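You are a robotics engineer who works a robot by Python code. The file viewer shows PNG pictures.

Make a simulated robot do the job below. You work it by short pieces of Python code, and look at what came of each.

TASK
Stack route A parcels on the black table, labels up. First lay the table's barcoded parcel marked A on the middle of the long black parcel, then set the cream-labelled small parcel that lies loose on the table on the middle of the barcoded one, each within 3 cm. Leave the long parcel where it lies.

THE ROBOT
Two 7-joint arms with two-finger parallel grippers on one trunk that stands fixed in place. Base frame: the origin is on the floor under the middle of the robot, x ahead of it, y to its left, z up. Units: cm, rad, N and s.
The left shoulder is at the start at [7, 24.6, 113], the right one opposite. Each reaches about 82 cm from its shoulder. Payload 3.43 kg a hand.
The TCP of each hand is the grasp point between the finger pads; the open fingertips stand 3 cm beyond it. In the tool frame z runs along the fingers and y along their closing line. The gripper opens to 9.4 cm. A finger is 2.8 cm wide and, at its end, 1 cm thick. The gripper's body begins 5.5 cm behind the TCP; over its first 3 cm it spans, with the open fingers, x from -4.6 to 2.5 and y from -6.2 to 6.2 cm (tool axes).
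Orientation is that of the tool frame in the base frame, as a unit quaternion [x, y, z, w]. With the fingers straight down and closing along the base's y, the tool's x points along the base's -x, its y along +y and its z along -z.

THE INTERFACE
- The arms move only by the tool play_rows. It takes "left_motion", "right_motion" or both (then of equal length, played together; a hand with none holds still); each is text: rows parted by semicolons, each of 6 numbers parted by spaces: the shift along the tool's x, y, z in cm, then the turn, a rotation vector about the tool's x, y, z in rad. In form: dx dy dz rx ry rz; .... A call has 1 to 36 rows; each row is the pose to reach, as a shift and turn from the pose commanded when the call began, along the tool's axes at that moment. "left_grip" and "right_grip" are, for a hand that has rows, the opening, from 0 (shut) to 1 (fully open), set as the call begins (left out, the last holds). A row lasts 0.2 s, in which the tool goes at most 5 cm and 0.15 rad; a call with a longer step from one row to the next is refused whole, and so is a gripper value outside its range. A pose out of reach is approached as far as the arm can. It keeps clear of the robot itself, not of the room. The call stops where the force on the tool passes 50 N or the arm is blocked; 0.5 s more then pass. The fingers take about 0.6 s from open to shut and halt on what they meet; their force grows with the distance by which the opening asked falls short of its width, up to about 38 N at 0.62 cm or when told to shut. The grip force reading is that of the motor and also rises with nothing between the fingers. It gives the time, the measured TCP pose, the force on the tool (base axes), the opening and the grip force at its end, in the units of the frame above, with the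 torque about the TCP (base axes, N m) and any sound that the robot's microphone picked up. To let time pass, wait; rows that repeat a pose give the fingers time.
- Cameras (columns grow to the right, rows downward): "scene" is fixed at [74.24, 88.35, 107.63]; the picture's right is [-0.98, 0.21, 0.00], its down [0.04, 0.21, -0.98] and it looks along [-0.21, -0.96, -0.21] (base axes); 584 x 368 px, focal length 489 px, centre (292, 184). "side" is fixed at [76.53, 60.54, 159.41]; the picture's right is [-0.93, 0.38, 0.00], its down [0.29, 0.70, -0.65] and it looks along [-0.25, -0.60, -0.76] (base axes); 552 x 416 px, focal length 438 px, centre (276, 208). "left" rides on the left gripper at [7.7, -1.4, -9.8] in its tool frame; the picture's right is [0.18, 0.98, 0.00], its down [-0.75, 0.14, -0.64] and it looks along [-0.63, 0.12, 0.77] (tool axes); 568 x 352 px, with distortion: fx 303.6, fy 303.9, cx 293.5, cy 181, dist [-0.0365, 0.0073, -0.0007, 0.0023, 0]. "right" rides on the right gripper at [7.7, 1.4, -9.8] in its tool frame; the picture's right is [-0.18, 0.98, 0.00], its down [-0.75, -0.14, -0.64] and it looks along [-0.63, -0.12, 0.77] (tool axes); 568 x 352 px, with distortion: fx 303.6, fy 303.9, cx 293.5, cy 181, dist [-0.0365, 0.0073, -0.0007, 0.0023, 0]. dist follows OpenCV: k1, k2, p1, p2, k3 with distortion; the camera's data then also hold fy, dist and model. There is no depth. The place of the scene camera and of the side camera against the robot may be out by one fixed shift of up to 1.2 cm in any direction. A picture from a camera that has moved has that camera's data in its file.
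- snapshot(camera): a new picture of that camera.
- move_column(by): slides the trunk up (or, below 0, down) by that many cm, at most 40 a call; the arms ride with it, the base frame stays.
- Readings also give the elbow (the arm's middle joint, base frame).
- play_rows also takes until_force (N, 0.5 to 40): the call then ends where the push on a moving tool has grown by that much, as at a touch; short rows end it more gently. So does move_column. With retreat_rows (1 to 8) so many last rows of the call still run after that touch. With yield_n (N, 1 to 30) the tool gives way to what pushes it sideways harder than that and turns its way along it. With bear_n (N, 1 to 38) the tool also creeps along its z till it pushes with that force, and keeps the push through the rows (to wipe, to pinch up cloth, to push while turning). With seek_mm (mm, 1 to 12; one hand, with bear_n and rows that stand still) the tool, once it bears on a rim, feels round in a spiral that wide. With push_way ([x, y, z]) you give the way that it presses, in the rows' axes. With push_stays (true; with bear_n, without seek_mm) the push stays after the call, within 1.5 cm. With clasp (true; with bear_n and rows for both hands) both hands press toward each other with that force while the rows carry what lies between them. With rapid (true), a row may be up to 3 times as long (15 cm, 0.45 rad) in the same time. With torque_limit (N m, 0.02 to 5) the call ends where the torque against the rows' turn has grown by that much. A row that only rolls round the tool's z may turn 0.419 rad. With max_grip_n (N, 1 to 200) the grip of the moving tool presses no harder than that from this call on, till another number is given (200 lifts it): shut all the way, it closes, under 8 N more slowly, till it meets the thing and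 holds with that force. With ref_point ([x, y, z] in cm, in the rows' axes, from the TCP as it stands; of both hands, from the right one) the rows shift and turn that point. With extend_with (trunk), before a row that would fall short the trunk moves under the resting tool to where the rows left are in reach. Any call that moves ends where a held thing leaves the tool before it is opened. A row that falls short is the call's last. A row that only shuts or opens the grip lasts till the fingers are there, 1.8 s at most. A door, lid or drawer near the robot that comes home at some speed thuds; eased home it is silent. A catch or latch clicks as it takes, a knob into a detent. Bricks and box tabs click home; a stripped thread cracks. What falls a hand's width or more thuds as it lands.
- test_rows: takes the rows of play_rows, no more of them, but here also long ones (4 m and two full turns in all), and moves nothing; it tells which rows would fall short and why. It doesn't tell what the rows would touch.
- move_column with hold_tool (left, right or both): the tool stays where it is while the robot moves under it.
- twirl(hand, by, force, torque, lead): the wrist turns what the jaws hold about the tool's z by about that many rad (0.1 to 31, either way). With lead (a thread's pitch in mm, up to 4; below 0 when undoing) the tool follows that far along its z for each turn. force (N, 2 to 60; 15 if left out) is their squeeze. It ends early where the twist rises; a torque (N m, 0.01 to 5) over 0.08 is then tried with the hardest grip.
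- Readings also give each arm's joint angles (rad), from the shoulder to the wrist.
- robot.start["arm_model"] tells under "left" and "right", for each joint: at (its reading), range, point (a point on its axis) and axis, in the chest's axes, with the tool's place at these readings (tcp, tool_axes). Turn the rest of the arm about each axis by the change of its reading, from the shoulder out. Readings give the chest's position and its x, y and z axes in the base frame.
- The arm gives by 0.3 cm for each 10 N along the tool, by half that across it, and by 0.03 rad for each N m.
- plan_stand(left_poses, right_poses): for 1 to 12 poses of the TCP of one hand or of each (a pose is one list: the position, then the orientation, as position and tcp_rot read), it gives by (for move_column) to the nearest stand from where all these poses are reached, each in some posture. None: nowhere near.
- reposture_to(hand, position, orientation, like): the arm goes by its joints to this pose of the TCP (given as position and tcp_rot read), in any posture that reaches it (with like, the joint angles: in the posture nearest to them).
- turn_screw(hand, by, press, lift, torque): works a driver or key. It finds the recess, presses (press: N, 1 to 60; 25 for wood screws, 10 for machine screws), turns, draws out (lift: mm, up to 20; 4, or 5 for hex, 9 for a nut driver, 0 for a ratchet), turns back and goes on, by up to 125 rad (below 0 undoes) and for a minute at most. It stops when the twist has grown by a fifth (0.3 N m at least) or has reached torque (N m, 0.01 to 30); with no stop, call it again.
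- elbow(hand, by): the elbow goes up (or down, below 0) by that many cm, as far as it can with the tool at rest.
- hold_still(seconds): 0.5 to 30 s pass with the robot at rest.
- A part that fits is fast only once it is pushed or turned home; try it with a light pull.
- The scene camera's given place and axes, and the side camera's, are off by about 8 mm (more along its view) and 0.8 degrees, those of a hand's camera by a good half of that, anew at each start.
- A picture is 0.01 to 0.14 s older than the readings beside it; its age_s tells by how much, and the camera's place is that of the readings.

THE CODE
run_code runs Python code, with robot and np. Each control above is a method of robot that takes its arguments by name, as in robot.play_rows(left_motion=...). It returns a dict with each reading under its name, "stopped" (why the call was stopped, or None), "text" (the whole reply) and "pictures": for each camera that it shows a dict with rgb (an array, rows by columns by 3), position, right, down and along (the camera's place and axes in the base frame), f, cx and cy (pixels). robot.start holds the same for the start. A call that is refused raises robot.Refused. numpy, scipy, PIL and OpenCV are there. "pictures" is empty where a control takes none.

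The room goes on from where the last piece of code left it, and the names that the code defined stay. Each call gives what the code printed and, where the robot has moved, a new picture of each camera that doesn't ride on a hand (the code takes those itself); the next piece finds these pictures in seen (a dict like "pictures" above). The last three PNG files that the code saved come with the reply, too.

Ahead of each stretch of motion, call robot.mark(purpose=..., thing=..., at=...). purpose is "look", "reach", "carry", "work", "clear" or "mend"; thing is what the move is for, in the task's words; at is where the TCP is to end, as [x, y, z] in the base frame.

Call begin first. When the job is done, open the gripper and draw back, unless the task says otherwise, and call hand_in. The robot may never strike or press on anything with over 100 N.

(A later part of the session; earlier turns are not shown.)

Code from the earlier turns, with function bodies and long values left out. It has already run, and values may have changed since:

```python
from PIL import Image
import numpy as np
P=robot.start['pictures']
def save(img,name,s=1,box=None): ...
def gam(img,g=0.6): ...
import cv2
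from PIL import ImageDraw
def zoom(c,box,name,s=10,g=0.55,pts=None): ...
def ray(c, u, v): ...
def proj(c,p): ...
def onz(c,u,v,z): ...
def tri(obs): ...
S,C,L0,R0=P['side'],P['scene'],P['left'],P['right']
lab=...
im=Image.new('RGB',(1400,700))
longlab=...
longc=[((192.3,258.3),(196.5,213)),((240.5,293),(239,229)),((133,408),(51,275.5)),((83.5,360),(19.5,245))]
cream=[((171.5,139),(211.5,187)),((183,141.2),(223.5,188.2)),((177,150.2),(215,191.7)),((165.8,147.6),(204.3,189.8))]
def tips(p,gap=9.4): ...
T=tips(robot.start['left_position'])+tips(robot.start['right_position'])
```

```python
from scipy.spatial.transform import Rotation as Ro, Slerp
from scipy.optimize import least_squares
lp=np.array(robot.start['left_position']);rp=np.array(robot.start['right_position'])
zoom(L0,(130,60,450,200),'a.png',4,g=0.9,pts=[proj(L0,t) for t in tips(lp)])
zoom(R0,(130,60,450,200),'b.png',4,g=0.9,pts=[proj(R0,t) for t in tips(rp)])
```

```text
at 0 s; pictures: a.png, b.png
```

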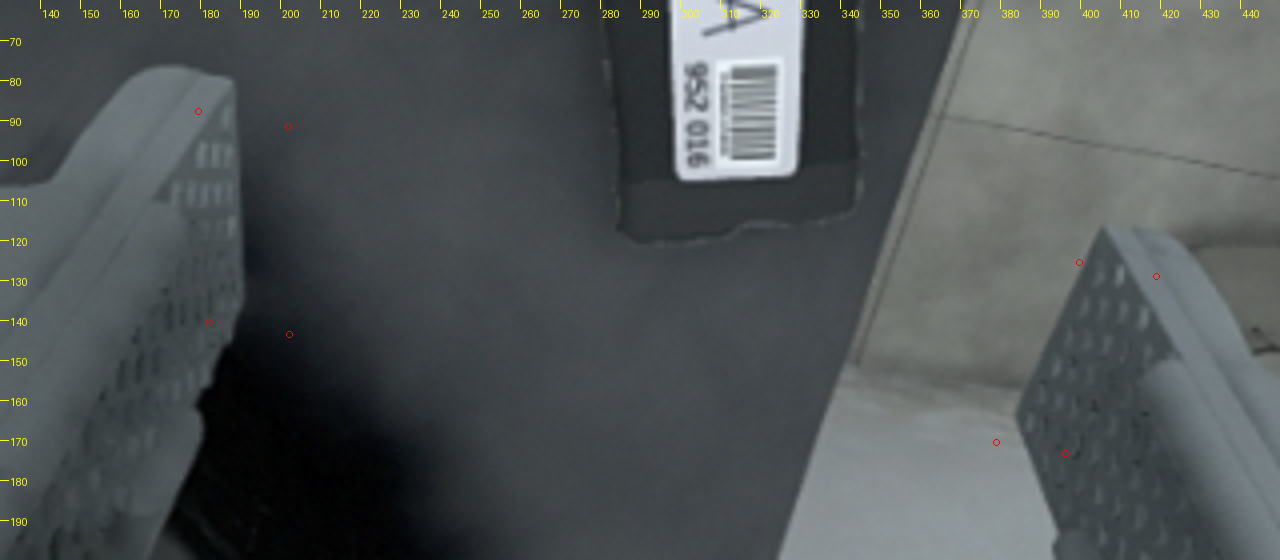

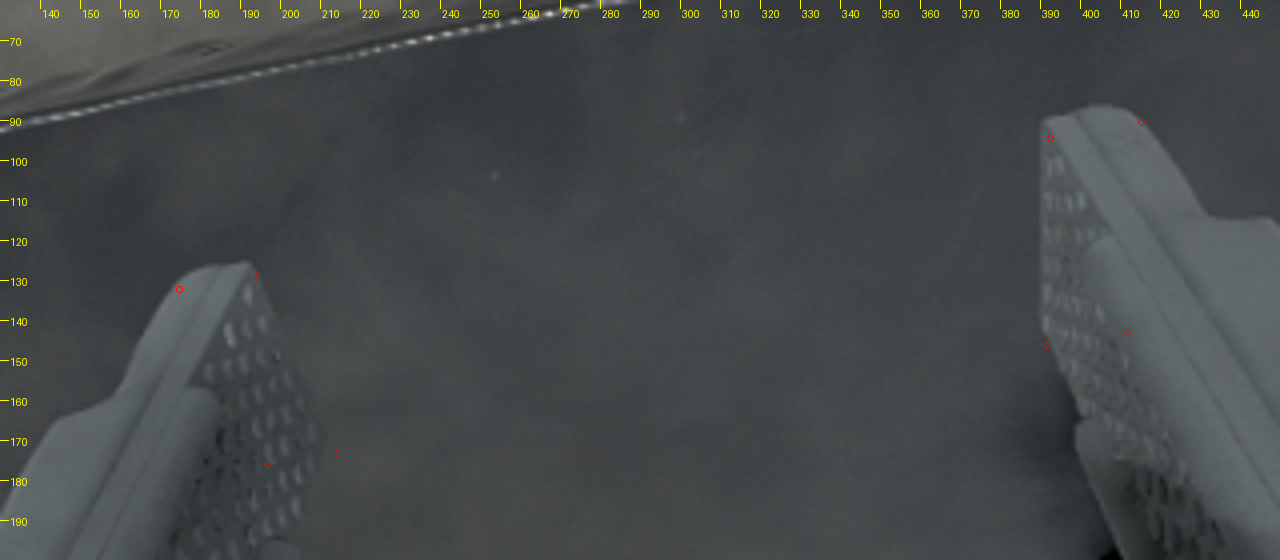

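```python
def adj(c,x):
    # x: shift (cam axes right,down,along), rotvec (cam axes)
    M=np.array([c['right'],c['down'],c['along']],float).T
    U,_,Vt=np.linalg.svd(M);M=U@Vt
    d=dict(c);d['position']=np.array(c['position'])+M@x[:3]
    M2=M@Ro.from_rotvec(x[3:6]).as_matrix()
    d['right'],d['down'],d['along']=M2.T
    return d
CI={'side':0,'scene':1,'left':2,'right':3}
known=[] # (cam name, pic, point, uv, sigma)
for p,uv in [(rp+[0,-5.2,-3],(341.2,118.2)),(rp+[0,5.2,-3],(358.35,122.4)),(lp+[0,-5.2,-3],(382,125.1)),(lp+[0,5.2,-3],(418,133.3))]:
    known.append(('scene',C,p,uv,0.6))
for p,uv in [(rp+[0,-4.7,-3],(299.2,117.7)),(rp+[0,5.5,-3],(320.5,147.2)),(lp+[1.4,-4.7,-3],(351.5,253))]:
    known.append(('side',S,p,uv,0.9))
for d,uv in [((-1.4,-4.7),(188.3,80)),((1.4,-4.7),(191,135)),((-1.4,4.7),(406,116.3)),((1.4,4.7),(384,163.5))]:
    known.append(('left',L0,lp+[*d,-3],uv,2.5))
for d,uv in [((-1.4,-4.7),(192.5,125.5)),((1.4,-4.7),(211.5,169)),((-1.4,4.7),(390.5,89.5)),((1.4,4.7),(390.5,142))]:
    known.append(('right',R0,rp+[*d,-3],uv,2.5))
tracks={}
for i,(s,c,l) in enumerate(lab): tracks['bl%d'%i]=[('side',S,s),('scene',C,c),('left',L0,l)]
for i,(s,c) in enumerate(longlab): tracks['ll%d'%i]=[('side',S,s),('scene',C,c)]
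for i,(s,c) in enumerate(cream): tracks['cl%d'%i]=[('side',S,s),('scene',C,c)]
tracks['corner']=[('side',S,(390.3,391.3)),('left',L0,(390,3.5))]
tracks['farcorner']=[('side',S,(195,44)),('scene',C,(261.2,165.5))]
tracks['speck']=[('side',S,(69.5,365.3)),('scene',C,(2.5,301.5)),('left',L0,(285,229))]
def bundle():
    names=list(tracks)
    p0=np.array([tri([(pic,*uv) for _,pic,uv in tracks[n]])[0] for n in names])
    sig=np.array([[.8,.8,1.2,.01,.01,.01]]*2+[[.35,.35,.8,.006,.006,.006]]*2)
    def res(v):
        X=v[:24].reshape(4,6);pts=v[24:].reshape(-1,3)
        r=list((X/sig).ravel());cache={}
        def cam(n,pic):
            if id(pic) not in cache: cache[id(pic)]=adj(pic,X[CI[n]])
            return cache[id(pic)]
        for n,pic,p,uv,s in known: r+=list((proj(cam(n,pic),p)-uv)/s)
        for k,p in zip(names,pts):
            for n,pic,uv in tracks[k]: r+=list((proj(cam(n,pic),p)-uv)/(0.7 if n in('side','scene') else 1.2))
        D=dict(zip(names,pts))
        r+=[(D['corner'][2]-D['farcorner'][2])/.3,(D['corner'][2]-D['speck'][2])/.3]
        return np.array(r)
    sol=least_squares(res,np.r_[np.zeros(24),p0.ravel()],loss='soft_l1')
    return sol.x[:24].reshape(4,6),dict(zip(names,sol.x[24:].reshape(-1,3))),sol
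X,D,sol=bundle()
print(X[:,:3],np.degrees(X[:,3:]));print(sol.fun)
for k,v in D.items(): print(k,v)
```

```text
[[ 0.19  1.16  0.59]
 [ 0.48  1.11 -0.13]
 [ 0.24  0.15  1.04]
 [ 0.08  0.19  0.04]] [[ 0.25  0.06 -0.31]
 [ 0.22  0.12 -0.91]
 [-0.33 -0.27  0.13]
 [-0.04  0.01  0.02]]
[  0.23   1.45   0.49   0.43   0.1   -0.54   0.6    1.39  -0.11   0.39
   0.2   -1.59   0.68   0.42   1.3   -0.97  -0.77   0.38   0.23   0.53
   0.05  -0.13   0.04   0.06  -0.03  -0.3   -0.5   -0.19   0.38  -0.
  -0.01   0.42   0.81   0.08  -0.16  -0.8    0.72   0.23   0.74  -0.31
   0.45   0.5   -0.66  -0.16  -0.9    0.59  -0.21  -0.31   0.33   0.3
   0.15   0.12  -0.17   0.08  -0.16   0.12  -0.05  -0.1    0.1   -0.22
  -0.21   0.25   0.14  -0.11  -0.12  -0.09  -0.25   0.21  -0.04  -0.17
   0.14  -0.42   0.08  -0.33  -0.38   0.     0.6   -0.3   -0.22   0.09
   0.19  -0.01  -0.09   0.03   0.08  -0.    -0.21   0.08   0.17  -0.01
  -0.23   0.09   0.2   -0.01  -0.66   0.18   0.65  -0.05  -0.08   0.02
   0.07  -0.01   0.11  -0.03  -0.1    0.01   0.16  -0.05  -0.16   0.01
  -0.09  -0.25   0.29   0.11  -0.11   0.01   0.12   0.06   2.2   -0.08
  -0.52   0.44 -91.35  26.39  -0.05  -0.31]
bl0 [51.69 33.85 79.3 ]
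bl1 [50.89 37.39 79.37]
bl2 [57.01 38.81 79.23]
bl3 [57.87 35.33 79.31]
ll0 [81.21 15.74 85.23]
ll1 [79.  19.4 85. ]
ll2 [82.51 21.43 84.84]
ll3 [84.68 17.84 84.95]
cl0 [ 67.82 -36.88  79.13]
cl1 [ 64.99 -34.72  79.19]
cl2 [ 67.34 -31.95  78.97]
cl3 [ 69.91 -33.99  79.08]
corner [46.12 43.43 74.63]
farcorner [ 46.44 -93.05  74.65]
speck [100.49  16.29  74.73]
at 0 s; pictures: none, as the robot has not moved
```

```python
tracks['speck']=tracks['speck'][:2]
X,D,sol=bundle()
print(X[:,:3],np.degrees(X[:,3:]),np.abs(sol.fun).max())
for k,v in D.items(): print(k,v)
Sa,Ca,La=adj(S,X[0]),adj(C,X[1]),adj(L0,X[2])
zb=np.mean([D['bl%d'%i][2] for i in range(4)]);zl=np.mean([D['ll%d'%i][2] for i in range(4)])
def rect(pts):
    pts=np.array(pts);print(pts,'centre',pts.mean(0))
    for i in range(4):
        e=pts[(i+1)%4]-pts[i];print('  len %.2f ang %.1f'%(np.linalg.norm(e),np.degrees(np.arctan2(e[1],e[0]))))
rect([onz(La,*p,zb-.4) for p in [(276.5,38),(345.5,28),(345,113.5),(284.5,121.5)]])
rect([onz(Sa,*p,zb-.4) for p in [(340,334),(368.5,361),(329,396),(300,366)]])
rect([onz(Sa,*s,zl-.2) for s,c in longc])
rect([tri([(Sa,*s),(Ca,*c)])[0] for s,c in longc])
rect([D['cl%d'%i] for i in range(4)])
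rect([onz(Sa,*p,78.4) for p in [(171,138.5),(187,142),(178,156),(160,151)]])
```

```text
[[ 0.25  0.96  0.3 ]
 [ 0.38  1.1  -0.44]
 [ 0.15  0.16  1.22]
 [ 0.08  0.19  0.04]] [[ 0.14 -0.01 -0.17]
 [ 0.2   0.15 -0.83]
 [-0.19 -0.01  0.12]
 [-0.04  0.01  0.02]] 1.531236054642986
bl0 [51.73 33.89 79.21]
bl1 [50.93 37.43 79.27]
bl2 [57.07 38.86 79.13]
bl3 [57.93 35.36 79.21]
ll0 [81.37 15.62 85.19]
ll1 [79.15 19.31 84.95]
ll2 [82.69 21.33 84.8 ]
ll3 [84.86 17.73 84.91]
cl0 [ 67.88 -37.15  79.05]
cl1 [ 65.04 -34.97  79.11]
cl2 [ 67.4  -32.2   78.89]
cl3 [ 69.98 -34.25  79.01]
corner [46.13 43.5  74.48]
farcorner [ 46.39 -93.4   74.52]
speck [100.88  16.    74.62]
[[50.92 31.51 78.8 ]
 [48.64 38.43 78.8 ]
 [58.14 41.21 78.8 ]
 [60.61 33.99 78.8 ]] centre [54.58 36.28 78.8 ]
  len 7.29 ang 108.2
  len 9.90 ang 16.3
  len 7.63 ang -71.1
  len 10.00 ang -165.6
[[50.97 31.53 78.8 ]
 [48.55 38.23 78.8 ]
 [58.14 41.08 78.8 ]
 [60.68 34.31 78.8 ]] centre [54.58 36.29 78.8 ]
  len 7.12 ang 109.9
  len 10.00 ang 16.6
  len 7.23 ang -69.4
  len 10.09 ang -164.0
[[73.06  8.01 84.76]
 [66.62 19.22 84.76]
 [89.34 32.46 84.76]
 [95.8  21.42 84.76]] centre [81.2  20.28 84.76]
  len 12.93 ang 119.9
  len 26.29 ang 30.2
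  len 12.79 ang -59.7
  len 26.39 ang -149.5
[[72.89  7.78 84.45]
 [66.7  19.28 84.87]
 [89.44 32.38 84.54]
 [95.87 21.47 84.82]] centre [81.23 20.23 84.67]
  len 13.07 ang 118.3
  len 26.24 ang 30.0
  len 12.67 ang -59.5
  len 26.76 ang -149.2
[[ 67.88 -37.15  79.05]
 [ 65.04 -34.97  79.11]
 [ 67.4  -32.2   78.89]
 [ 69.98 -34.25  79.01]] centre [ 67.58 -34.64  79.01]
  len 3.58 ang 142.5
  len 3.65 ang 49.5
  len 3.30 ang -38.5
  len 3.58 ang -126.0
[[ 67.75 -38.23  78.4 ]
 [ 63.96 -35.08  78.4 ]
 [ 67.67 -30.38  78.4 ]
 [ 71.74 -34.19  78.4 ]] centre [ 67.78 -34.47  78.4 ]
  len 4.92 ang 140.3
  len 5.99 ang 51.8
  len 5.58 ang -43.2
  len 5.68 ang -134.7
at 0 s; pictures: none, as the robot has not moved
```

```python
def ori(head,tilt):
    return Ro.from_euler('z',head,degrees=True)*Ro.from_euler('y',-tilt,degrees=True)*Ro.from_quat([0,1,0,0])
print(ori(0,45).as_matrix())
AM=robot.start['arm_model']
def fk(side,q,H=113):
    m=AM[side];Rm=np.eye(3);t=np.zeros(3);pts=[]
    for i in range(7):
        p=np.array(m['point'][i]);a=np.array(m['axis'][i]);a=a/np.linalg.norm(a)
        pts.append(Rm@p+t+[0,0,H])
        r=Ro.from_rotvec(a*(q[i]-m['at'][i])).as_matrix()
        t=Rm@(p-r@p)+t;Rm=Rm@r
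    return Rm@np.array(m['tcp'])+t+[0,0,H],Rm@np.array(m['tool_axes']).T,pts
for e in [0.035,.1,.2,.3,.4,.5,.6,.7,.8]:
    q=list(AM['left']['at']);q[3]=e;_,_,pts=fk('left',q);print(e,np.linalg.norm(pts[5]-pts[1]))
def pose(p,h,t): return [float(a) for a in list(p)+list(ori(h,t).as_quat())]
for h in (0,16,30):
  for t in (30,40,45,50):
    r=robot.plan_stand(left_poses=[pose([80.2,20,88.5],h,t)])
    print('L place',h,t,r['text'][:150])
for t in (60,75,90):
    print('R place',t,robot.plan_stand(right_poses=[pose([80.2,19.7,93],31,t)])['text'][:150])
    print('L cream',t,robot.plan_stand(left_poses=[pose([67.1,-33.7,78],-44,t)])['text'][:150])
for t in (0,15,25):
    print('R cream',t,robot.plan_stand(right_poses=[pose([67.8,-34.4,78],-39,t)])['text'][:150])
zoom(S,(280,0,380,110),'a.png',9,pts=[proj(Sa,R0['position'])])
zoom(C,(350,0,490,70),'b.png',9,pts=[proj(Ca,L0['position']),proj(Ca,R0['position'])])
```

```text
[[-0.71  0.    0.71]
 [ 0.    1.    0.  ]
 [-0.71  0.   -0.71]]
0.035 62.49494394104107
0.1 62.61924652855664
0.2 62.68197615126276
0.3 62.58883192614644
0.4 62.34005024124071
0.5 61.93626257770686
0.6 61.37849420036571
0.7 60.668162049321815
0.8 59.807071863970826
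L place 0 30 by: None
L place 0 40 by: None
L place 0 45 by: None
L place 0 50 by: -10.0
L place 16 30 by: None
L place 16 40 by: None
L place 16 45 by: None
L place 16 50 by: None
L place 30 30 by: None
L place 30 40 by: None
L place 30 45 by: None
L place 30 50 by: None
R place 60 by: None
L cream 60 by: None
R place 75 by: None
L cream 75 by: None
R place 90 by: None
L cream 90 by: None
R cream 0 by: None
R cream 15 by: -10.0
R cream 25 by: -10.0
at 0 s; pictures: scene, side, a.png, b.png
```

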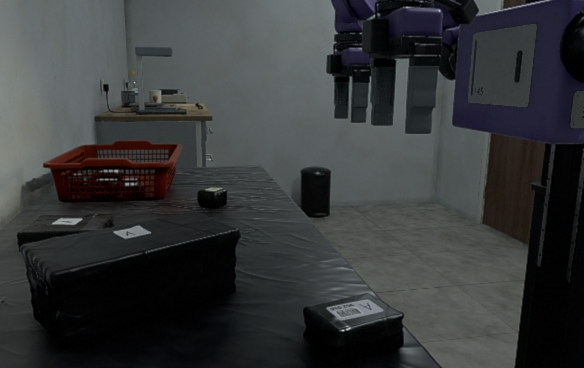

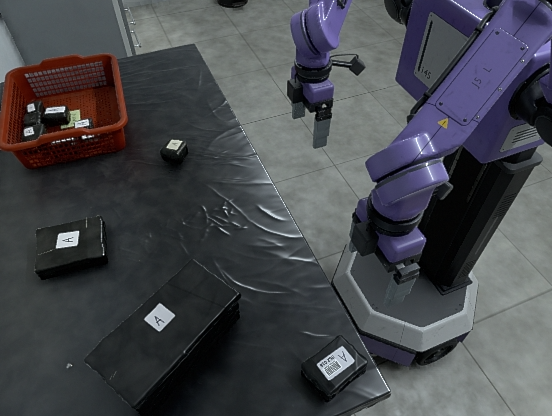

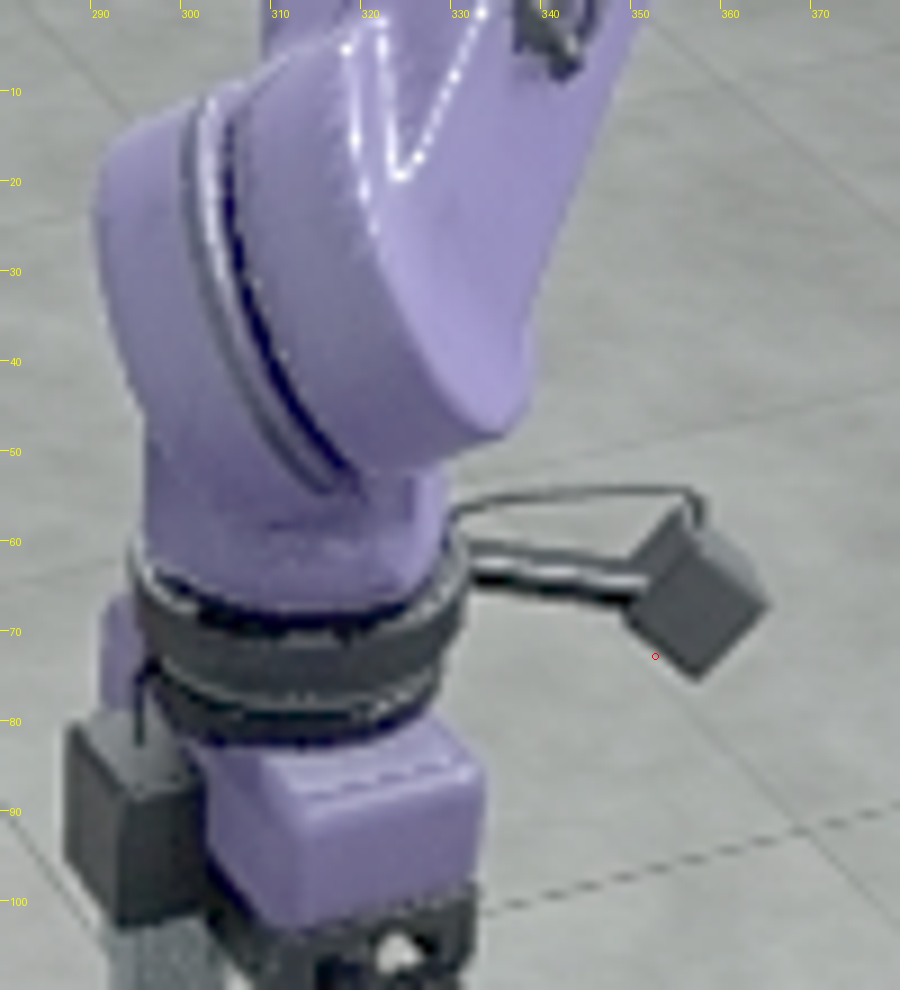

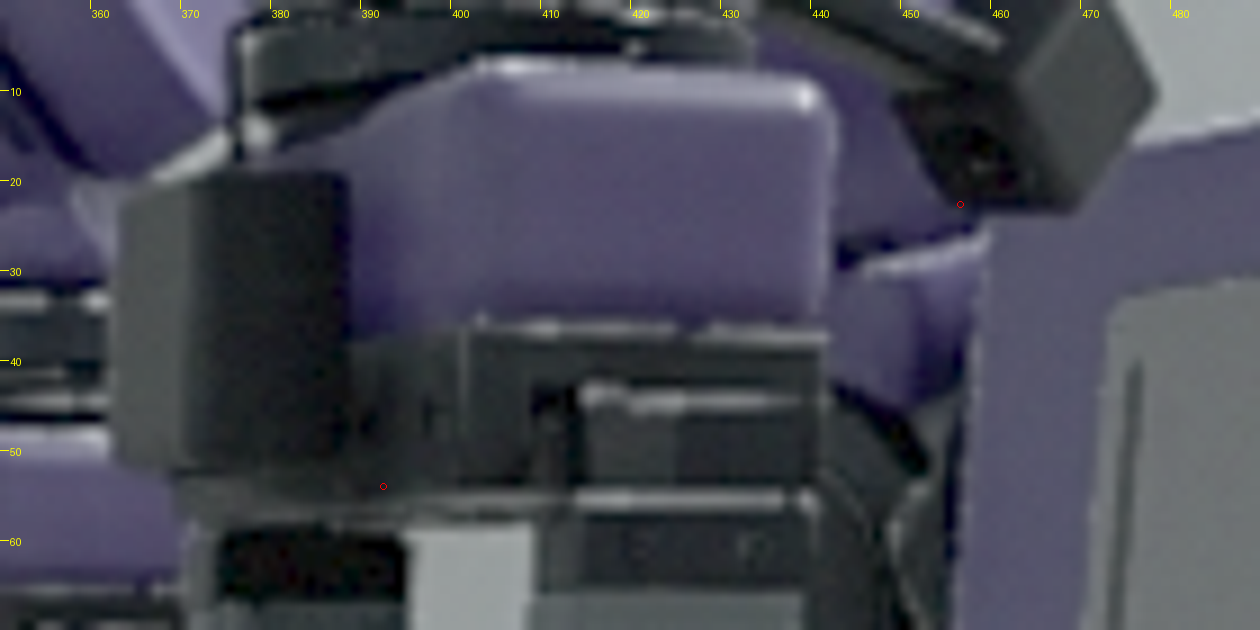

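```python
cmd={'left':(lp.copy(),ori(0,0)),'right':(rp.copy(),ori(0,0))}
def rows(side,poses,start=None):
    p0,R0_=start or cmd[side]
    out=[]
    for p,Rr in poses:
        d=R0_.inv().apply(np.array(p,float)-p0);rv=(R0_.inv()*Rr).as_rotvec()
        out.append(' '.join('%.4f'%a for a in list(d)+list(rv)))
    return '; '.join(out)
for dz in (0,10):
  for t in (45,50,54):
    for h in (0,16,30):
        ps=[([53.6,36,78.1+dz],ori(16.5,t)),([55,35,93+dz],ori(16.5,t)),([80.2,20,92+dz],ori(h,t)),([80.2,20,88.5+dz],ori(h,t))]
        r=robot.test_rows(left_motion=rows('left',ps))
        print(dz,t,h,r['text'][:400])
```

```text
0 45 0 every row is in reach
0 45 16 every row is in reach
0 45 30 left hand would fall short: row 3, 4 (row 3: the arm is stretched; short by 0.4 cm and 0.0 rad; the last pose is in reach with the trunk moved by -10.0 cm; with extend_with the robot looks for a place from which the rows are in reach)
0 50 0 every row is in reach
0 50 16 every row is in reach
0 50 30 left hand would fall short: row 4 (row 4: the arm is stretched; short by 1.7 cm and 0.0 rad; the last pose is in reach with the trunk moved by -5.0 cm; with extend_with the robot looks for a place from which the rows are in reach)
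0 54 0 every row is in reach
0 54 16 every row is in reach
0 54 30 every row is in reach
10 45 0 every row is in reach
10 45 16 every row is in reach
10 45 30 every row is in reach
10 50 0 every row is in reach
10 50 16 every row is in reach
10 50 30 every row is in reach
10 54 0 every row is in reach
10 54 16 every row is in reach
10 54 30 every row is in reach
at 0 s; pictures: scene, side
```

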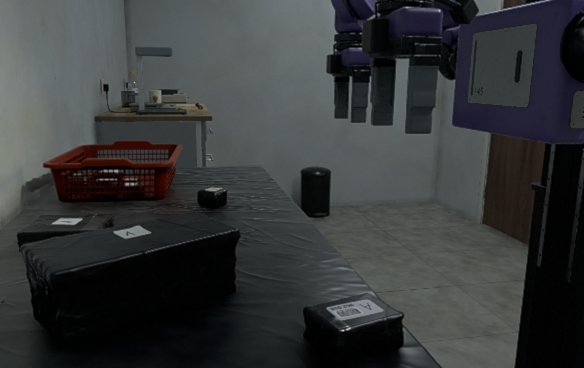

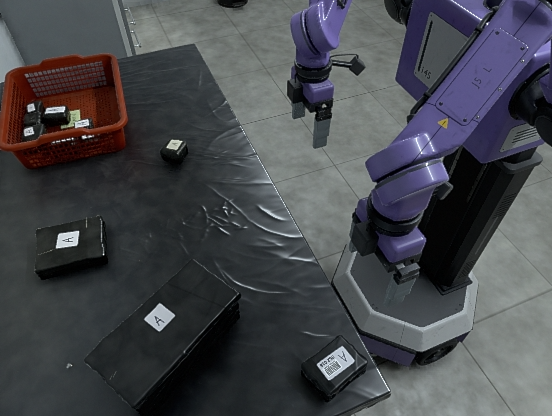

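```python
from scipy.interpolate import PchipInterpolator
def meas(r,side): return np.array(r[side+'_position'],float),Ro.from_quat(r[side+'_tcp_rot'])
def path(side,wps,v=3.6,w=0.12,n=None):
    ps=np.array([cmd[side][0]]+[np.array(p,float) for p,_ in wps]);rs=Ro.concatenate([cmd[side][1]]+[r for _,r in wps])
    seg=[max(np.linalg.norm(ps[i+1]-ps[i])/v,(rs[i].inv()*rs[i+1]).magnitude()/w,1e-3) for i in range(len(wps))]
    s=np.r_[0,np.cumsum(seg)]
    n=n or max(2,int(np.ceil(s[-1]*1.3)))
    u=np.arange(1,n+1)/n; u=0.4*u+0.6*(3*u*u-2*u**3)
    t=np.clip(u*s[-1],0,s[-1])
    return list(zip(PchipInterpolator(s,ps)(t),Slerp(s,rs)(t)))
def show(r,side):
    p,Rr=meas(r,side);M=Rr.as_matrix()
    print(side,'stop',r['stopped'],'t',r['clock'],'p',p,'cmd',cmd[side][0],'head %.1f tilt %.1f roll %.1f'%(np.degrees(np.arctan2(-M[0,1],M[1,1])),np.degrees(np.arccos(-M[2,2])),np.degrees(M[2,1])),'F',r[side+'_contact_force'],'T',r[side+'_ft_torque'],'gap',r[side+'_finger_gap'],r[side+'_finger_force'],'q',r[side+'_joint angles'],'elbow',r[side+'_elbow'],'chest',r['chest position'])
def play(side,poses,grip=None,**kw):
    a={side+'_motion':rows(side,poses)}
    if grip is not None:a[side+'_grip']=grip
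    r=robot.play_rows(**a,**kw)
    cmd[side]=meas(r,side) if r['stopped'] else (np.array(poses[-1][0]),poses[-1][1])
    show(r,side);return r
hb=16.5;TL=47
ub=np.array([np.cos(np.radians(hb)),np.sin(np.radians(hb)),0])
cb=np.array([54.58,36.28,0])
gb=cb-0.9*ub+[0,0,78.3]
robot.mark(purpose='reach',thing='barcoded parcel marked A',at=[float(a) for a in gb])
r=robot.move_column(by=-9)
for s_ in ('left','right'):
    cmd[s_]=(cmd[s_][0]+[0,0,-9],cmd[s_][1]);show(r,s_)
ps=path('left',[(gb-1.5*ub+[0,0,5.7],ori(hb,TL))])
t=robot.test_rows(left_motion=rows('left',ps))['text'];print(t)
if 'every row' in t:
    r=play('left',ps)
    L1=robot.snapshot(camera='left')['pictures']['left']
    L1a=adj(L1,X[2])
    zoom(L1,(0,0,568,352),'a.png',2,g=.7,pts=[proj(L1a,D['bl%d'%i]) for i in range(4)])
```

```text
left stop None t 1.8 p [48.55 32.87 95.21] cmd [48.52 33.01 94.96] head -0.0 tilt 0.0 roll 0.0 F [-0.3, 0.2, -0.8] T [-0.04, -0.02, 0.0] gap 9.38 0.1 q [2.758, -0.077, -0.286, 1.799, 0.529, -1.173, -0.033] elbow [20.65, 23.51, 130.08] chest [0.01, 0.16, 104.03]
right stop None t 1.8 p [42.24 -4.11 93.15] cmd [42.28 -4.15 93.04] head -0.0 tilt 0.1 roll 0.0 F [-0.3, 0.6, 0.0] T [0.04, -0.02, -0.03] gap 9.4 0.0 q [2.794, -0.086, 0.553, 1.89, 0.148, -1.07, 0.923] elbow [19.25, -20.46, 129.99] chest [0.01, 0.16, 104.03]
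every row is in reach
left stop None t 4.2 p [52.49 35.55 84.08] cmd [52.28 35.6  84.  ] head 16.6 tilt 47.0 roll -0.1 F [0.4, 0.1, -1.3] T [-0.01, -0.04, 0.0] gap 9.38 0.1 q [2.623, 0.272, -0.129, 2.213, 0.171, 0.555, -0.518] elbow [23.22, 32.88, 126.59] chest [0.05, 0.19, 104.03]
at 4 s; pictures: scene, side, a.png
```

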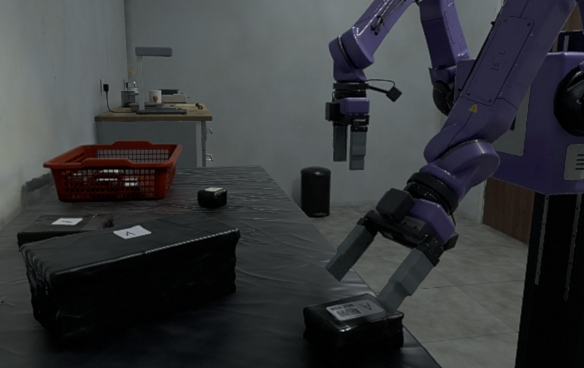

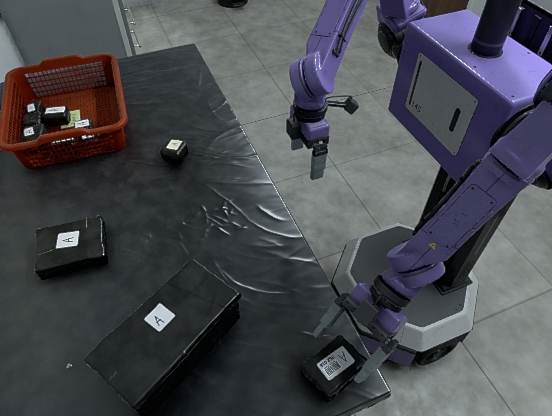

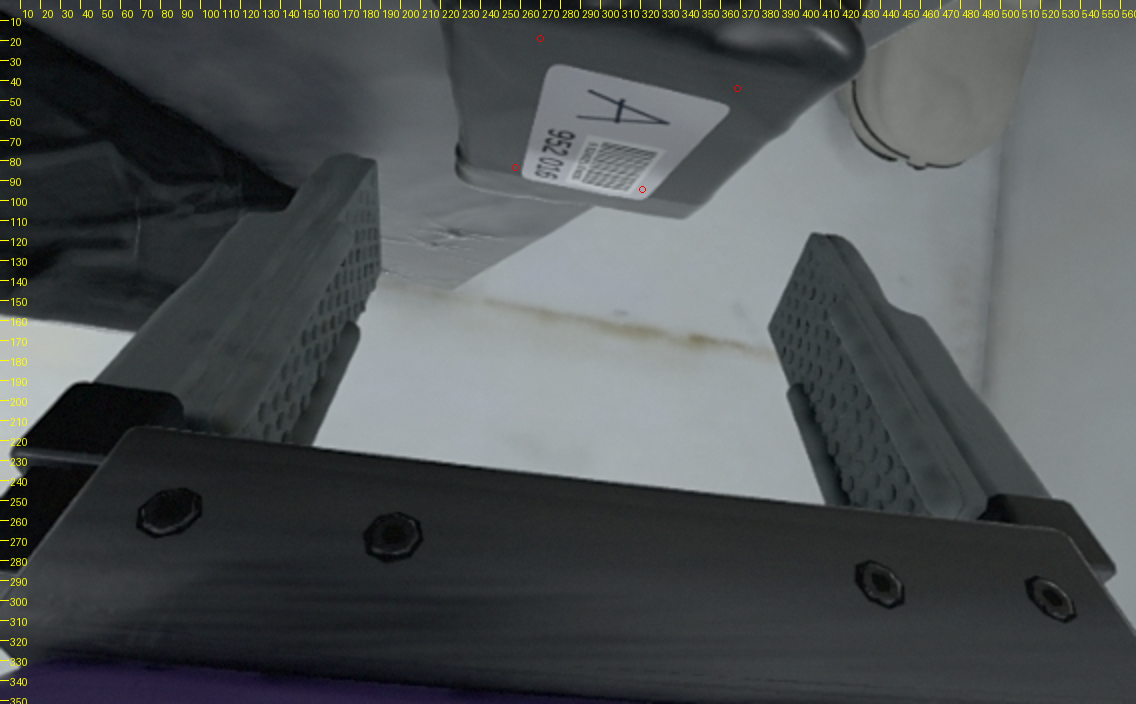

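```python
print({k:v for k,v in L1.items() if k!='rgb'})
p1,R1=meas(r,'left')
print(R1.inv().apply(L1['position']-p1), ori(0,0).inv().apply(L0['position']-lp))
print([proj(L1,D['bl%d'%i]) for i in range(4)])
def tips2(p,Rr,gap=9.4):
    return [p+Rr.apply([sx,sy*yy,3]) for sy in(-1,1) for yy in (gap/2,gap/2+1) for sx in (-1.4,1.4)]
S1,C1=seen['side'],seen['scene']
zoom(L1,(210,0,440,120),'a.png',6,g=.7)
zoom(C1,(295,220,445,368),'b.png',7,pts=[proj(Ca,t) for t in tips2(p1,R1)])
zoom(S1,(290,290,420,416),'c.png',8,pts=[proj(Sa,t) for t in tips2(p1,R1)])
```

```text
{'position': array([40.96, 30.71, 85.09]), 'right': array([-0.4 ,  0.91, -0.13]), 'down': array([0.  , 0.15, 0.99]), 'along': array([ 0.92,  0.4 , -0.06]), 'f': 303.6, 'cx': 293.5, 'cy': 181.0, 'fy': 303.9, 'dist': array([-0.04,  0.01, -0.  ,  0.  ,  0.  ]), 'model': 'radial', 'age_s': 0.091}
[ 7.74 -1.34 -9.78] [ 7.66 -1.69 -9.93]
[array([276.81,  41.4 ]), array([365.29,  63.25]), array([322.17, 104.21]), array([263.  ,  94.35])]
at 4 s; pictures: a.png, b.png, c.png
```

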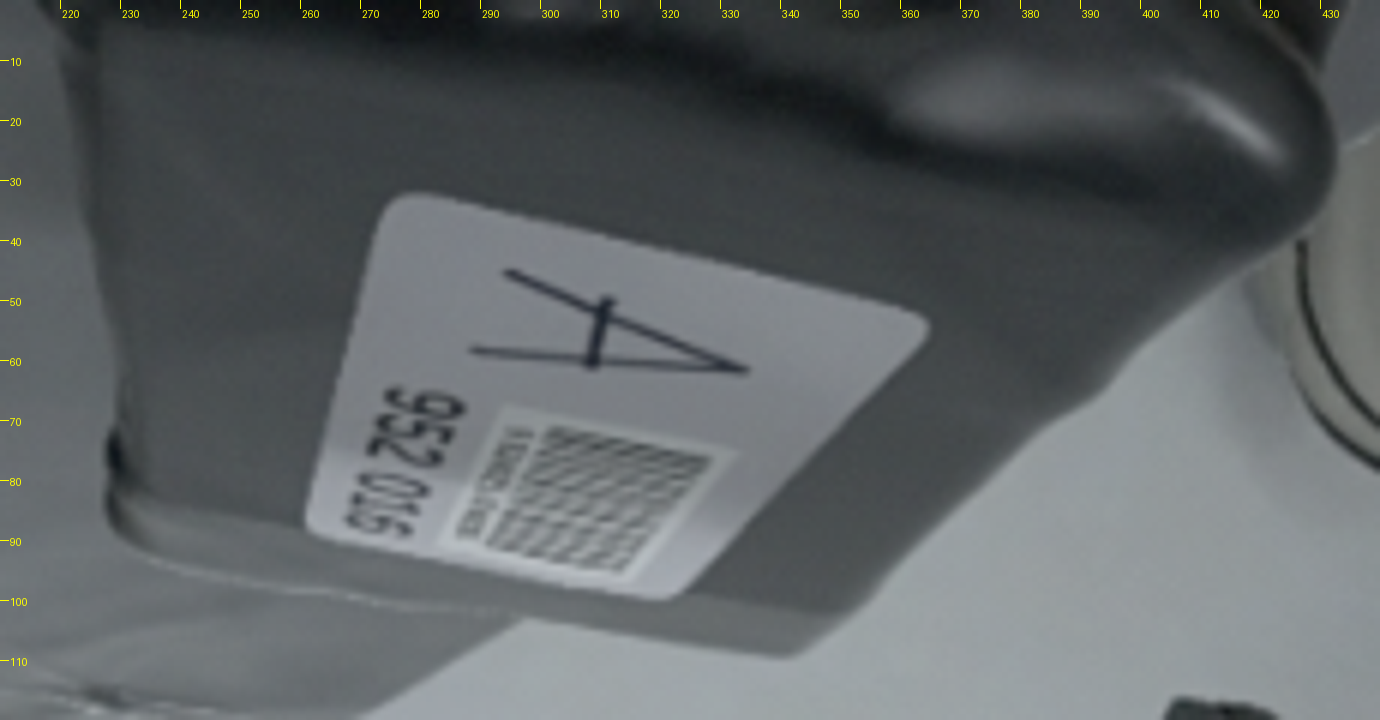

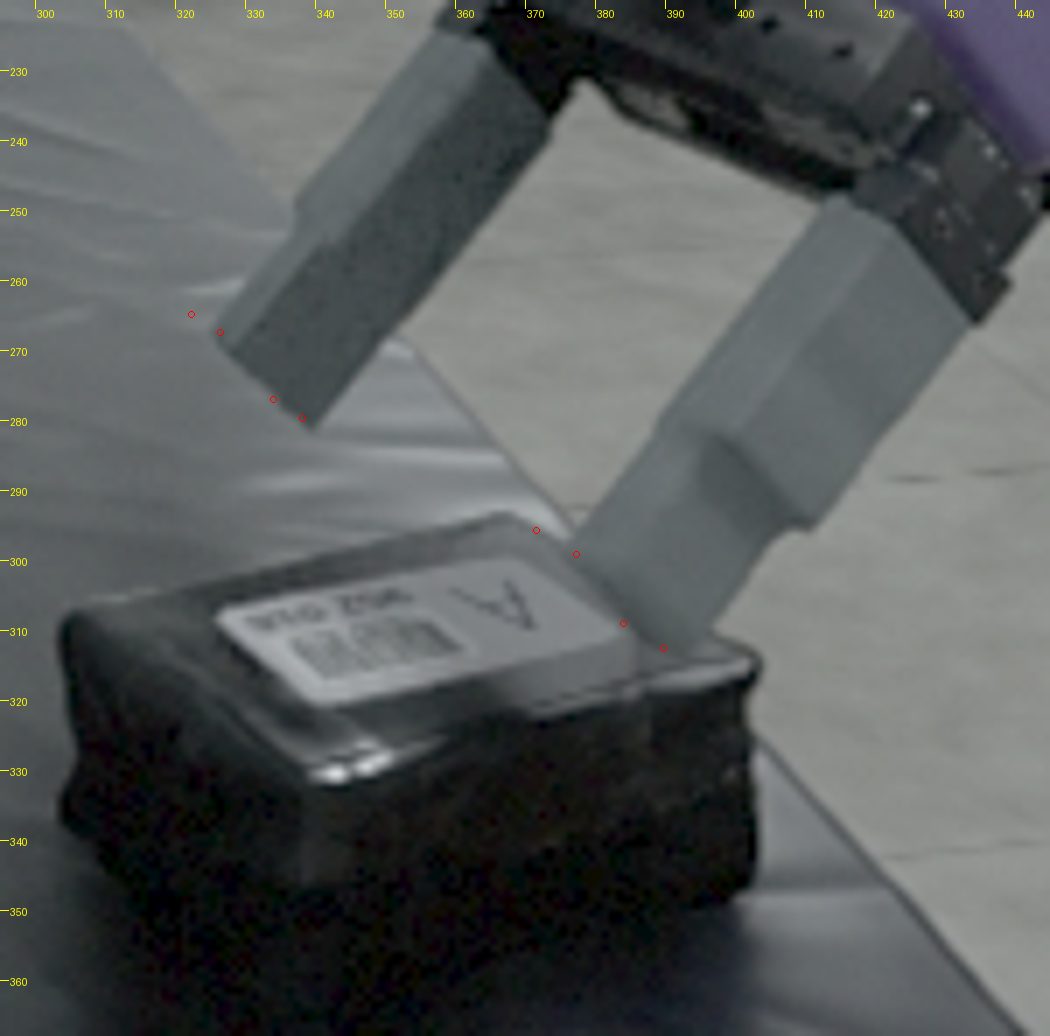

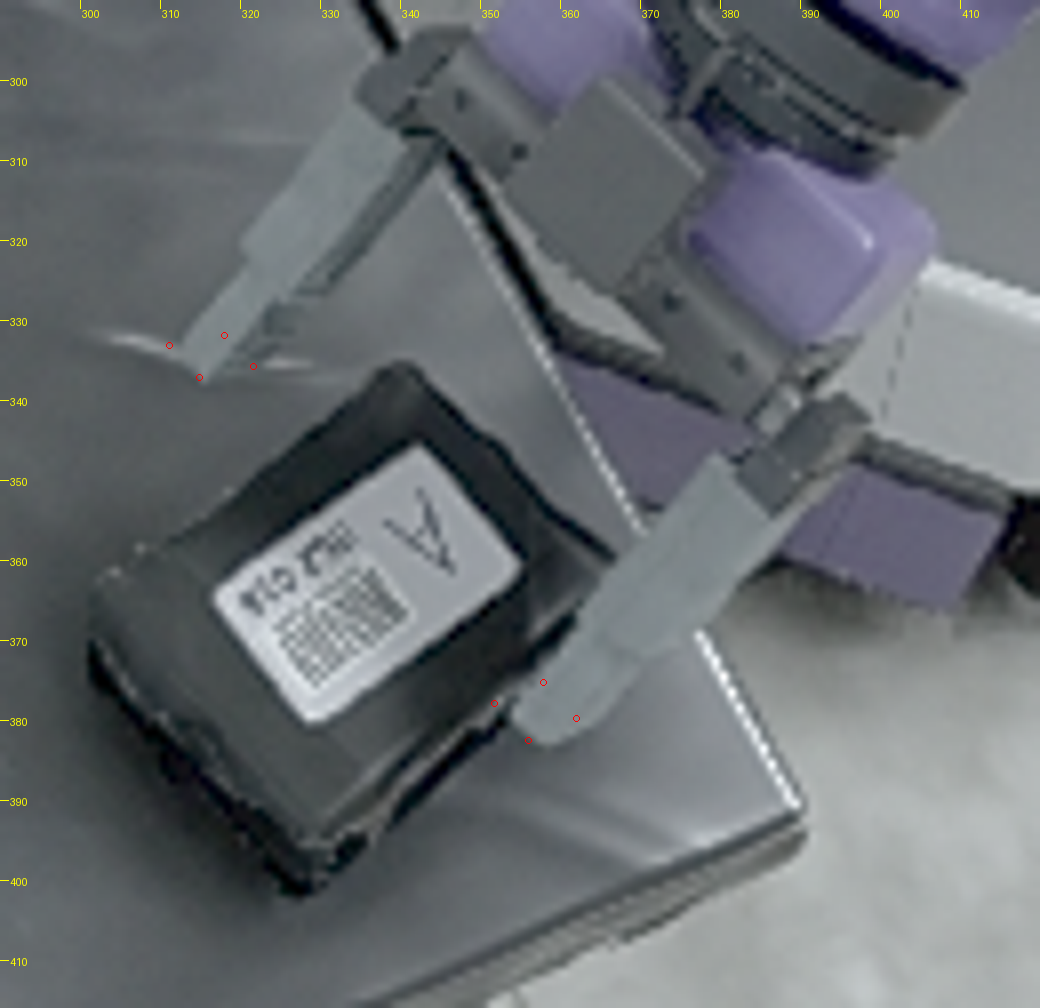

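```python
for i,uv in enumerate([(274.5,30.5),(368,53),(322,100.7),(260,89)]): tracks['bl%d'%i].append(('left',L1,uv))
p1m=(p1+cmd['left'][0])/2
for d,uv in [((1.4,-4.7,3),(339.5,281.7)),((-1.4,-4.7,3),(327.5,269.3)),((1.4,5.4,3),(392,314))]:
    known.append(('scene',C,p1m+R1.apply(d),uv,1.2))
for d,uv in [((-1.4,-4.7,3),(315.7,338)),((-1.4,4.7,3),(353.3,379.3))]:
    known.append(('side',S,p1m+R1.apply(d),uv,1.0))
X,D,sol=bundle()
print(X[:,:3],np.degrees(X[:,3:]));print(sol.fun)
for k,v in D.items(): print(k,v)
Sa,Ca,La,L1a=adj(S,X[0]),adj(C,X[1]),adj(L0,X[2]),adj(L1,X[2])
zb=np.mean([D['bl%d'%i][2] for i in range(4)]);zl=np.mean([D['ll%d'%i][2] for i in range(4)])
rect([onz(La,*p,zb-.4) for p in [(276.5,38),(345.5,28),(345,113.5),(284.5,121.5)]])
rect([onz(Sa,*p,zb-.4) for p in [(340,334),(368.5,361),(329,396),(300,366)]])
rect([onz(Sa,*s,zl-.2) for s,c in longc])
vb=np.array([-ub[1],ub[0],0])
for uv in [(221,5),(227,45),(228,85),(432,30),(400,58),(355,100)]:
    q=onz(L1a,*uv,zb-.5)-gb;print(uv,q@ub,q@vb)
```

```text
[[ 0.33  0.99  0.59]
 [ 0.54  0.96 -0.  ]
 [ 0.03  0.06  1.13]
 [ 0.08  0.19  0.04]] [[ 0.14 -0.04 -0.16]
 [ 0.19  0.06 -0.59]
 [-0.67  0.26  0.14]
 [-0.04  0.01  0.02]]
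[ 0.41  1.24  0.49  0.25 -0.07 -0.28  0.68  1.21 -0.    0.33  0.1  -1.03
  0.08  0.17  1.42 -1.95  0.77  0.39  0.23  0.53  0.05 -0.13  0.04  0.06
 -0.17 -0.24 -0.61 -0.17  0.23  0.28  0.    0.7   0.62 -0.07 -0.3  -0.93
  0.65  0.3   1.15 -0.67  0.69  0.36  0.29 -0.2  -0.24  0.55 -0.21 -0.31
  0.33  0.3   0.15  0.12 -0.17  0.08 -0.13 -0.15 -0.05  0.   -1.97 -0.3
 -0.3  -0.48 -0.79 -0.84  0.13  0.92  0.5  -0.1   0.55  0.19 -0.5  -0.05
 -0.34  0.4   0.29 -0.25 -0.47  0.14  0.11 -0.05 -0.08  0.69  0.23 -0.45
  0.01  0.12 -0.14 -0.27  0.34  0.23  0.02  0.19  0.45 -0.07 -0.55  0.11
 -0.12  0.05  0.1  -0.01  0.02 -0.01 -0.01  0.   -0.07  0.03  0.06 -0.
 -0.11  0.05  0.09 -0.   -0.77  0.2   0.75 -0.06 -0.18  0.06  0.18 -0.02
  0.01 -0.   -0.01  0.    0.07 -0.02 -0.07  0.01  0.17 -0.39  0.22  0.36
 -0.28  0.07  0.3  -0.02  1.44 -0.82 -1.05  0.29 -0.01 -0.79]
bl0 [51.83 34.02 79.49]
bl1 [51.03 37.44 79.51]
bl2 [57.13 38.93 79.45]
bl3 [57.97 35.45 79.49]
ll0 [81.21 15.82 85.5 ]
ll1 [79.01 19.47 85.25]
ll2 [82.52 21.49 85.12]
ll3 [84.68 17.92 85.24]
cl0 [ 67.87 -36.61  79.38]
cl1 [ 65.04 -34.46  79.42]
cl2 [ 67.39 -31.7   79.21]
cl3 [ 69.96 -33.72  79.34]
corner [46.25 43.49 74.86]
farcorner [ 46.56 -92.48  74.87]
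speck [100.58  16.22  75.1 ]
[[51.   31.56 79.08]
 [48.72 38.44 79.08]
 [58.2  41.26 79.08]
 [60.68 34.07 79.08]] centre [54.65 36.33 79.08]
  len 7.25 ang 108.4
  len 9.89 ang 16.5
  len 7.60 ang -71.0
  len 9.99 ang -165.5
[[51.04 31.58 79.08]
 [48.64 38.23 79.08]
 [58.16 41.07 79.08]
 [60.68 34.34 79.08]] centre [54.63 36.31 79.08]
  len 7.07 ang 109.9
  len 9.93 ang 16.6
  len 7.18 ang -69.4
  len 10.03 ang -164.0
[[72.99  8.26 85.08]
 [66.6  19.39 85.08]
 [89.14 32.53 85.08]
 [95.55 21.57 85.08]] centre [81.07 20.44 85.08]
  len 12.84 ang 119.9
  len 26.09 ang 30.2
  len 12.70 ang -59.7
  len 26.20 ang -149.5
(221, 5) -2.4326886723233763 -3.273356792017692
(227, 45) 0.4440842262186144 -3.309630746978139
(228, 85) 5.633595666977141 -3.6868417526031245
(432, 30) -3.4900162798000194 3.785881754304519
(400, 58) -1.3032209404445205 3.755735736550966
(355, 100) 4.38590442147429 3.8248616047222437
at 4 s; pictures: none, as the robot has not moved
```

```python
cb=np.array([54.64,36.32,0])
gb=cb-1.0*ub+0.1*vb+[0,0,78.5]
robot.mark(purpose='reach',thing='barcoded parcel marked A',at=[float(a) for a in gb])
r=play('left',path('left',[(gb,ori(hb,TL))],v=1.4))
if not r['stopped'] and np.linalg.norm(r['left_contact_force'])<6:
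    r=play('left',[cmd['left']],grip=0,max_grip_n=22)
    print(r['text'])
L2=robot.snapshot(camera='left')['pictures']['left']
zoom(L2,(0,0,568,352),'a.png',2,g=.6)
```

```text
left stop None t 5.9 p [53.63 36.07 78.45] cmd [53.65 36.13 78.5 ] head 16.6 tilt 47.0 roll -0.1 F [0.7, -0.9, -0.1] T [0.05, -0.02, 0.01] gap 9.38 0.0 q [2.416, 0.346, -0.08, 2.103, 0.075, 0.667, -0.529] elbow [27.15, 34.75, 122.28] chest [-0.12, 0.03, 104.02]
left stop None t 7.0 p [53.65 36.08 78.5 ] cmd [53.65 36.13 78.5 ] head 16.6 tilt 46.9 roll -0.1 F [-0.8, -0.2, 1.1] T [0.02, -0.02, 0.0] gap 7.88 21.4 q [2.416, 0.346, -0.08, 2.101, 0.075, 0.665, -0.529] elbow [27.27, 34.66, 122.14] chest [-0.14, 0.02, 104.02]
clock: 7.0
left_position: [53.65, 36.08, 78.5]
left_tcp_rot: [-0.133, 0.907, 0.057, 0.394]
left_contact_force: [-0.8, -0.2, 1.1]
left_mean force: [0.2, -0.09, 0.11]
left_ft_torque: [0.02, -0.02, 0.0]
left_finger_gap: 7.88
left_finger_force: 21.4
left_joint angles: [2.416, 0.346, -0.08, 2.101, 0.075, 0.665, -0.529]
left_elbow: [27.27, 34.66, 122.14]
right_position: [42.27, -4.16, 93.07]
right_tcp_rot: [0.0, 1.0, 0.0, 0.0]
right_contact_force: [-0.4, -0.4, 0.5]
right_mean force: [0.05, -0.02, -0.02]
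right_ft_torque: [0.01, 0.02, 0.02]
right_finger_gap: 9.4
right_finger_force: 0.0
right_joint angles: [2.794, -0.086, 0.553, 1.89, 0.148, -1.072, 0.925]
right_elbow: [19.26, -20.43, 130.22]
left joints allow a turn about the tool's z of: [1.92, -4.887]
trunk travel left (down, up): [-62.0, 22.0]
chest position: [-0.14, 0.02, 104.02]
chest axes: [[1.0, 0.0, 0.0], [0.0, 1.0, -0.0001], [0.0, 0.0001, 1.0]]
at 7 s; pictures: scene, side, a.png
```

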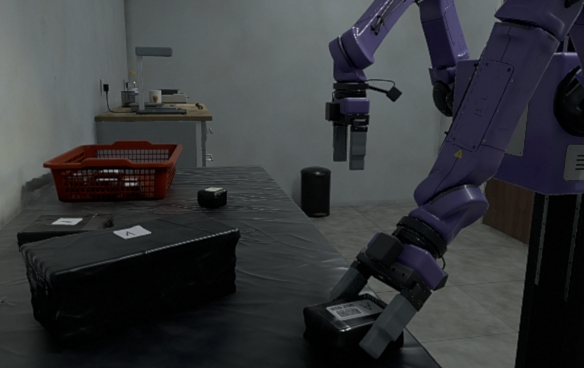

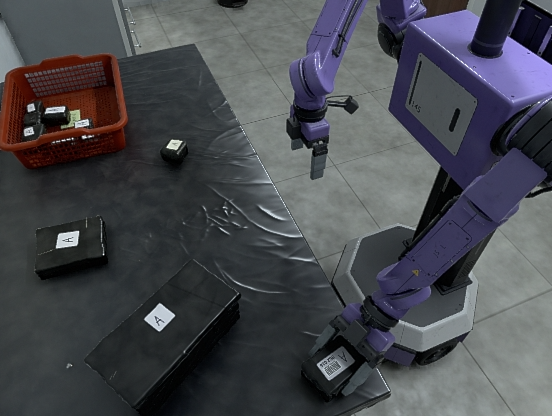

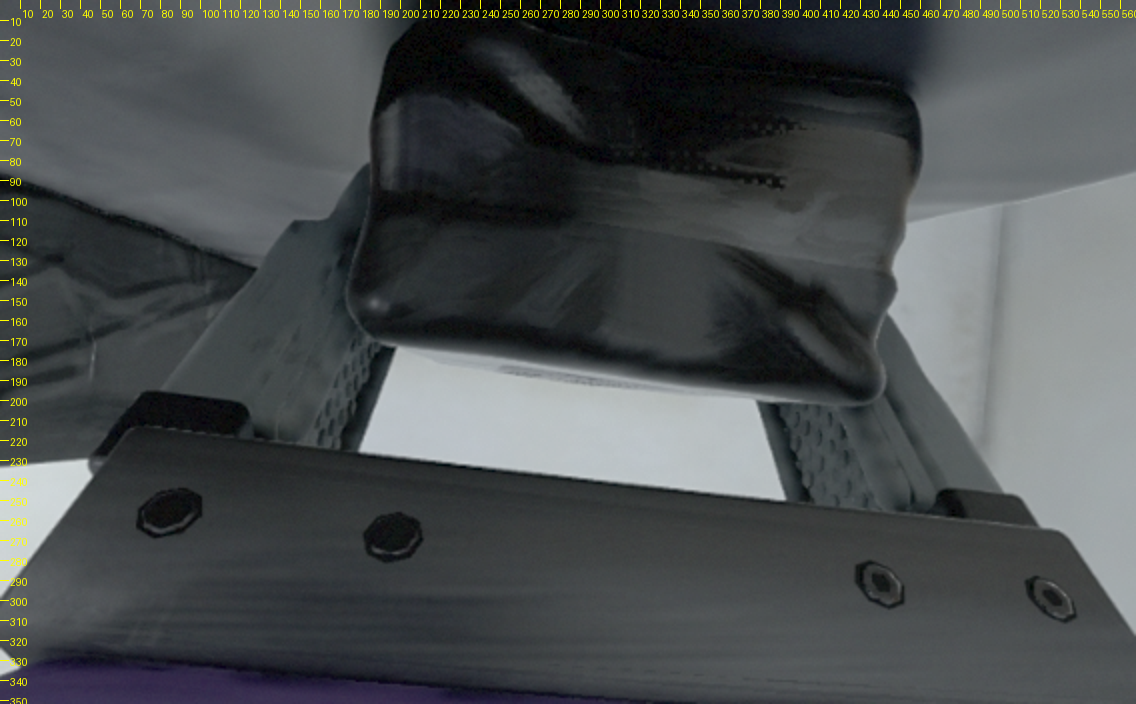

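```python
def uvec(h): return np.array([np.cos(np.radians(h)),np.sin(np.radians(h)),0])
cl=np.array([81.08,20.42,0]);hp=22
pb=cl-1.0*uvec(hp)+[0,0,88.85]
robot.mark(purpose='carry',thing='barcoded parcel marked A',at=[float(a) for a in pb])
ps=path('left',[(gb+[0.3,-0.1,6],ori(hb,TL)),([61,31.5,92.5],ori(hb+1,TL)),([74,23.6,93.5],ori(hp-1,TL)),(pb+[0,0,2.0],ori(hp,TL))],v=3.2)
t=robot.test_rows(left_motion=rows('left',ps+[(pb-[0,0,1],ori(hp,TL))]))['text'];print(t,len(ps))
if 'every row' in t:
    r=play('left',ps)
    L3=robot.snapshot(camera='left')['pictures']['left']
    L3a=adj(L3,X[2])
    zoom(L3,(0,0,568,352),'a.png',2,g=.6,pts=[proj(L3a,D['ll%d'%i]) for i in range(4)])
```

```text
every row is in reach 17
left stop None t 11.6 p [80.43 19.96 90.96] cmd [80.15 20.05 90.85] head 21.8 tilt 47.1 roll -0.2 F [-0.2, 1.1, -1.6] T [0.0, 0.03, 0.01] gap 7.88 22.1 q [1.871, -0.01, 0.475, 0.627, 1.719, 0.876, -2.297] elbow [35.27, 22.78, 110.05] chest [-0.11, 0.02, 104.06]
at 12 s; pictures: scene, side, a.png
```

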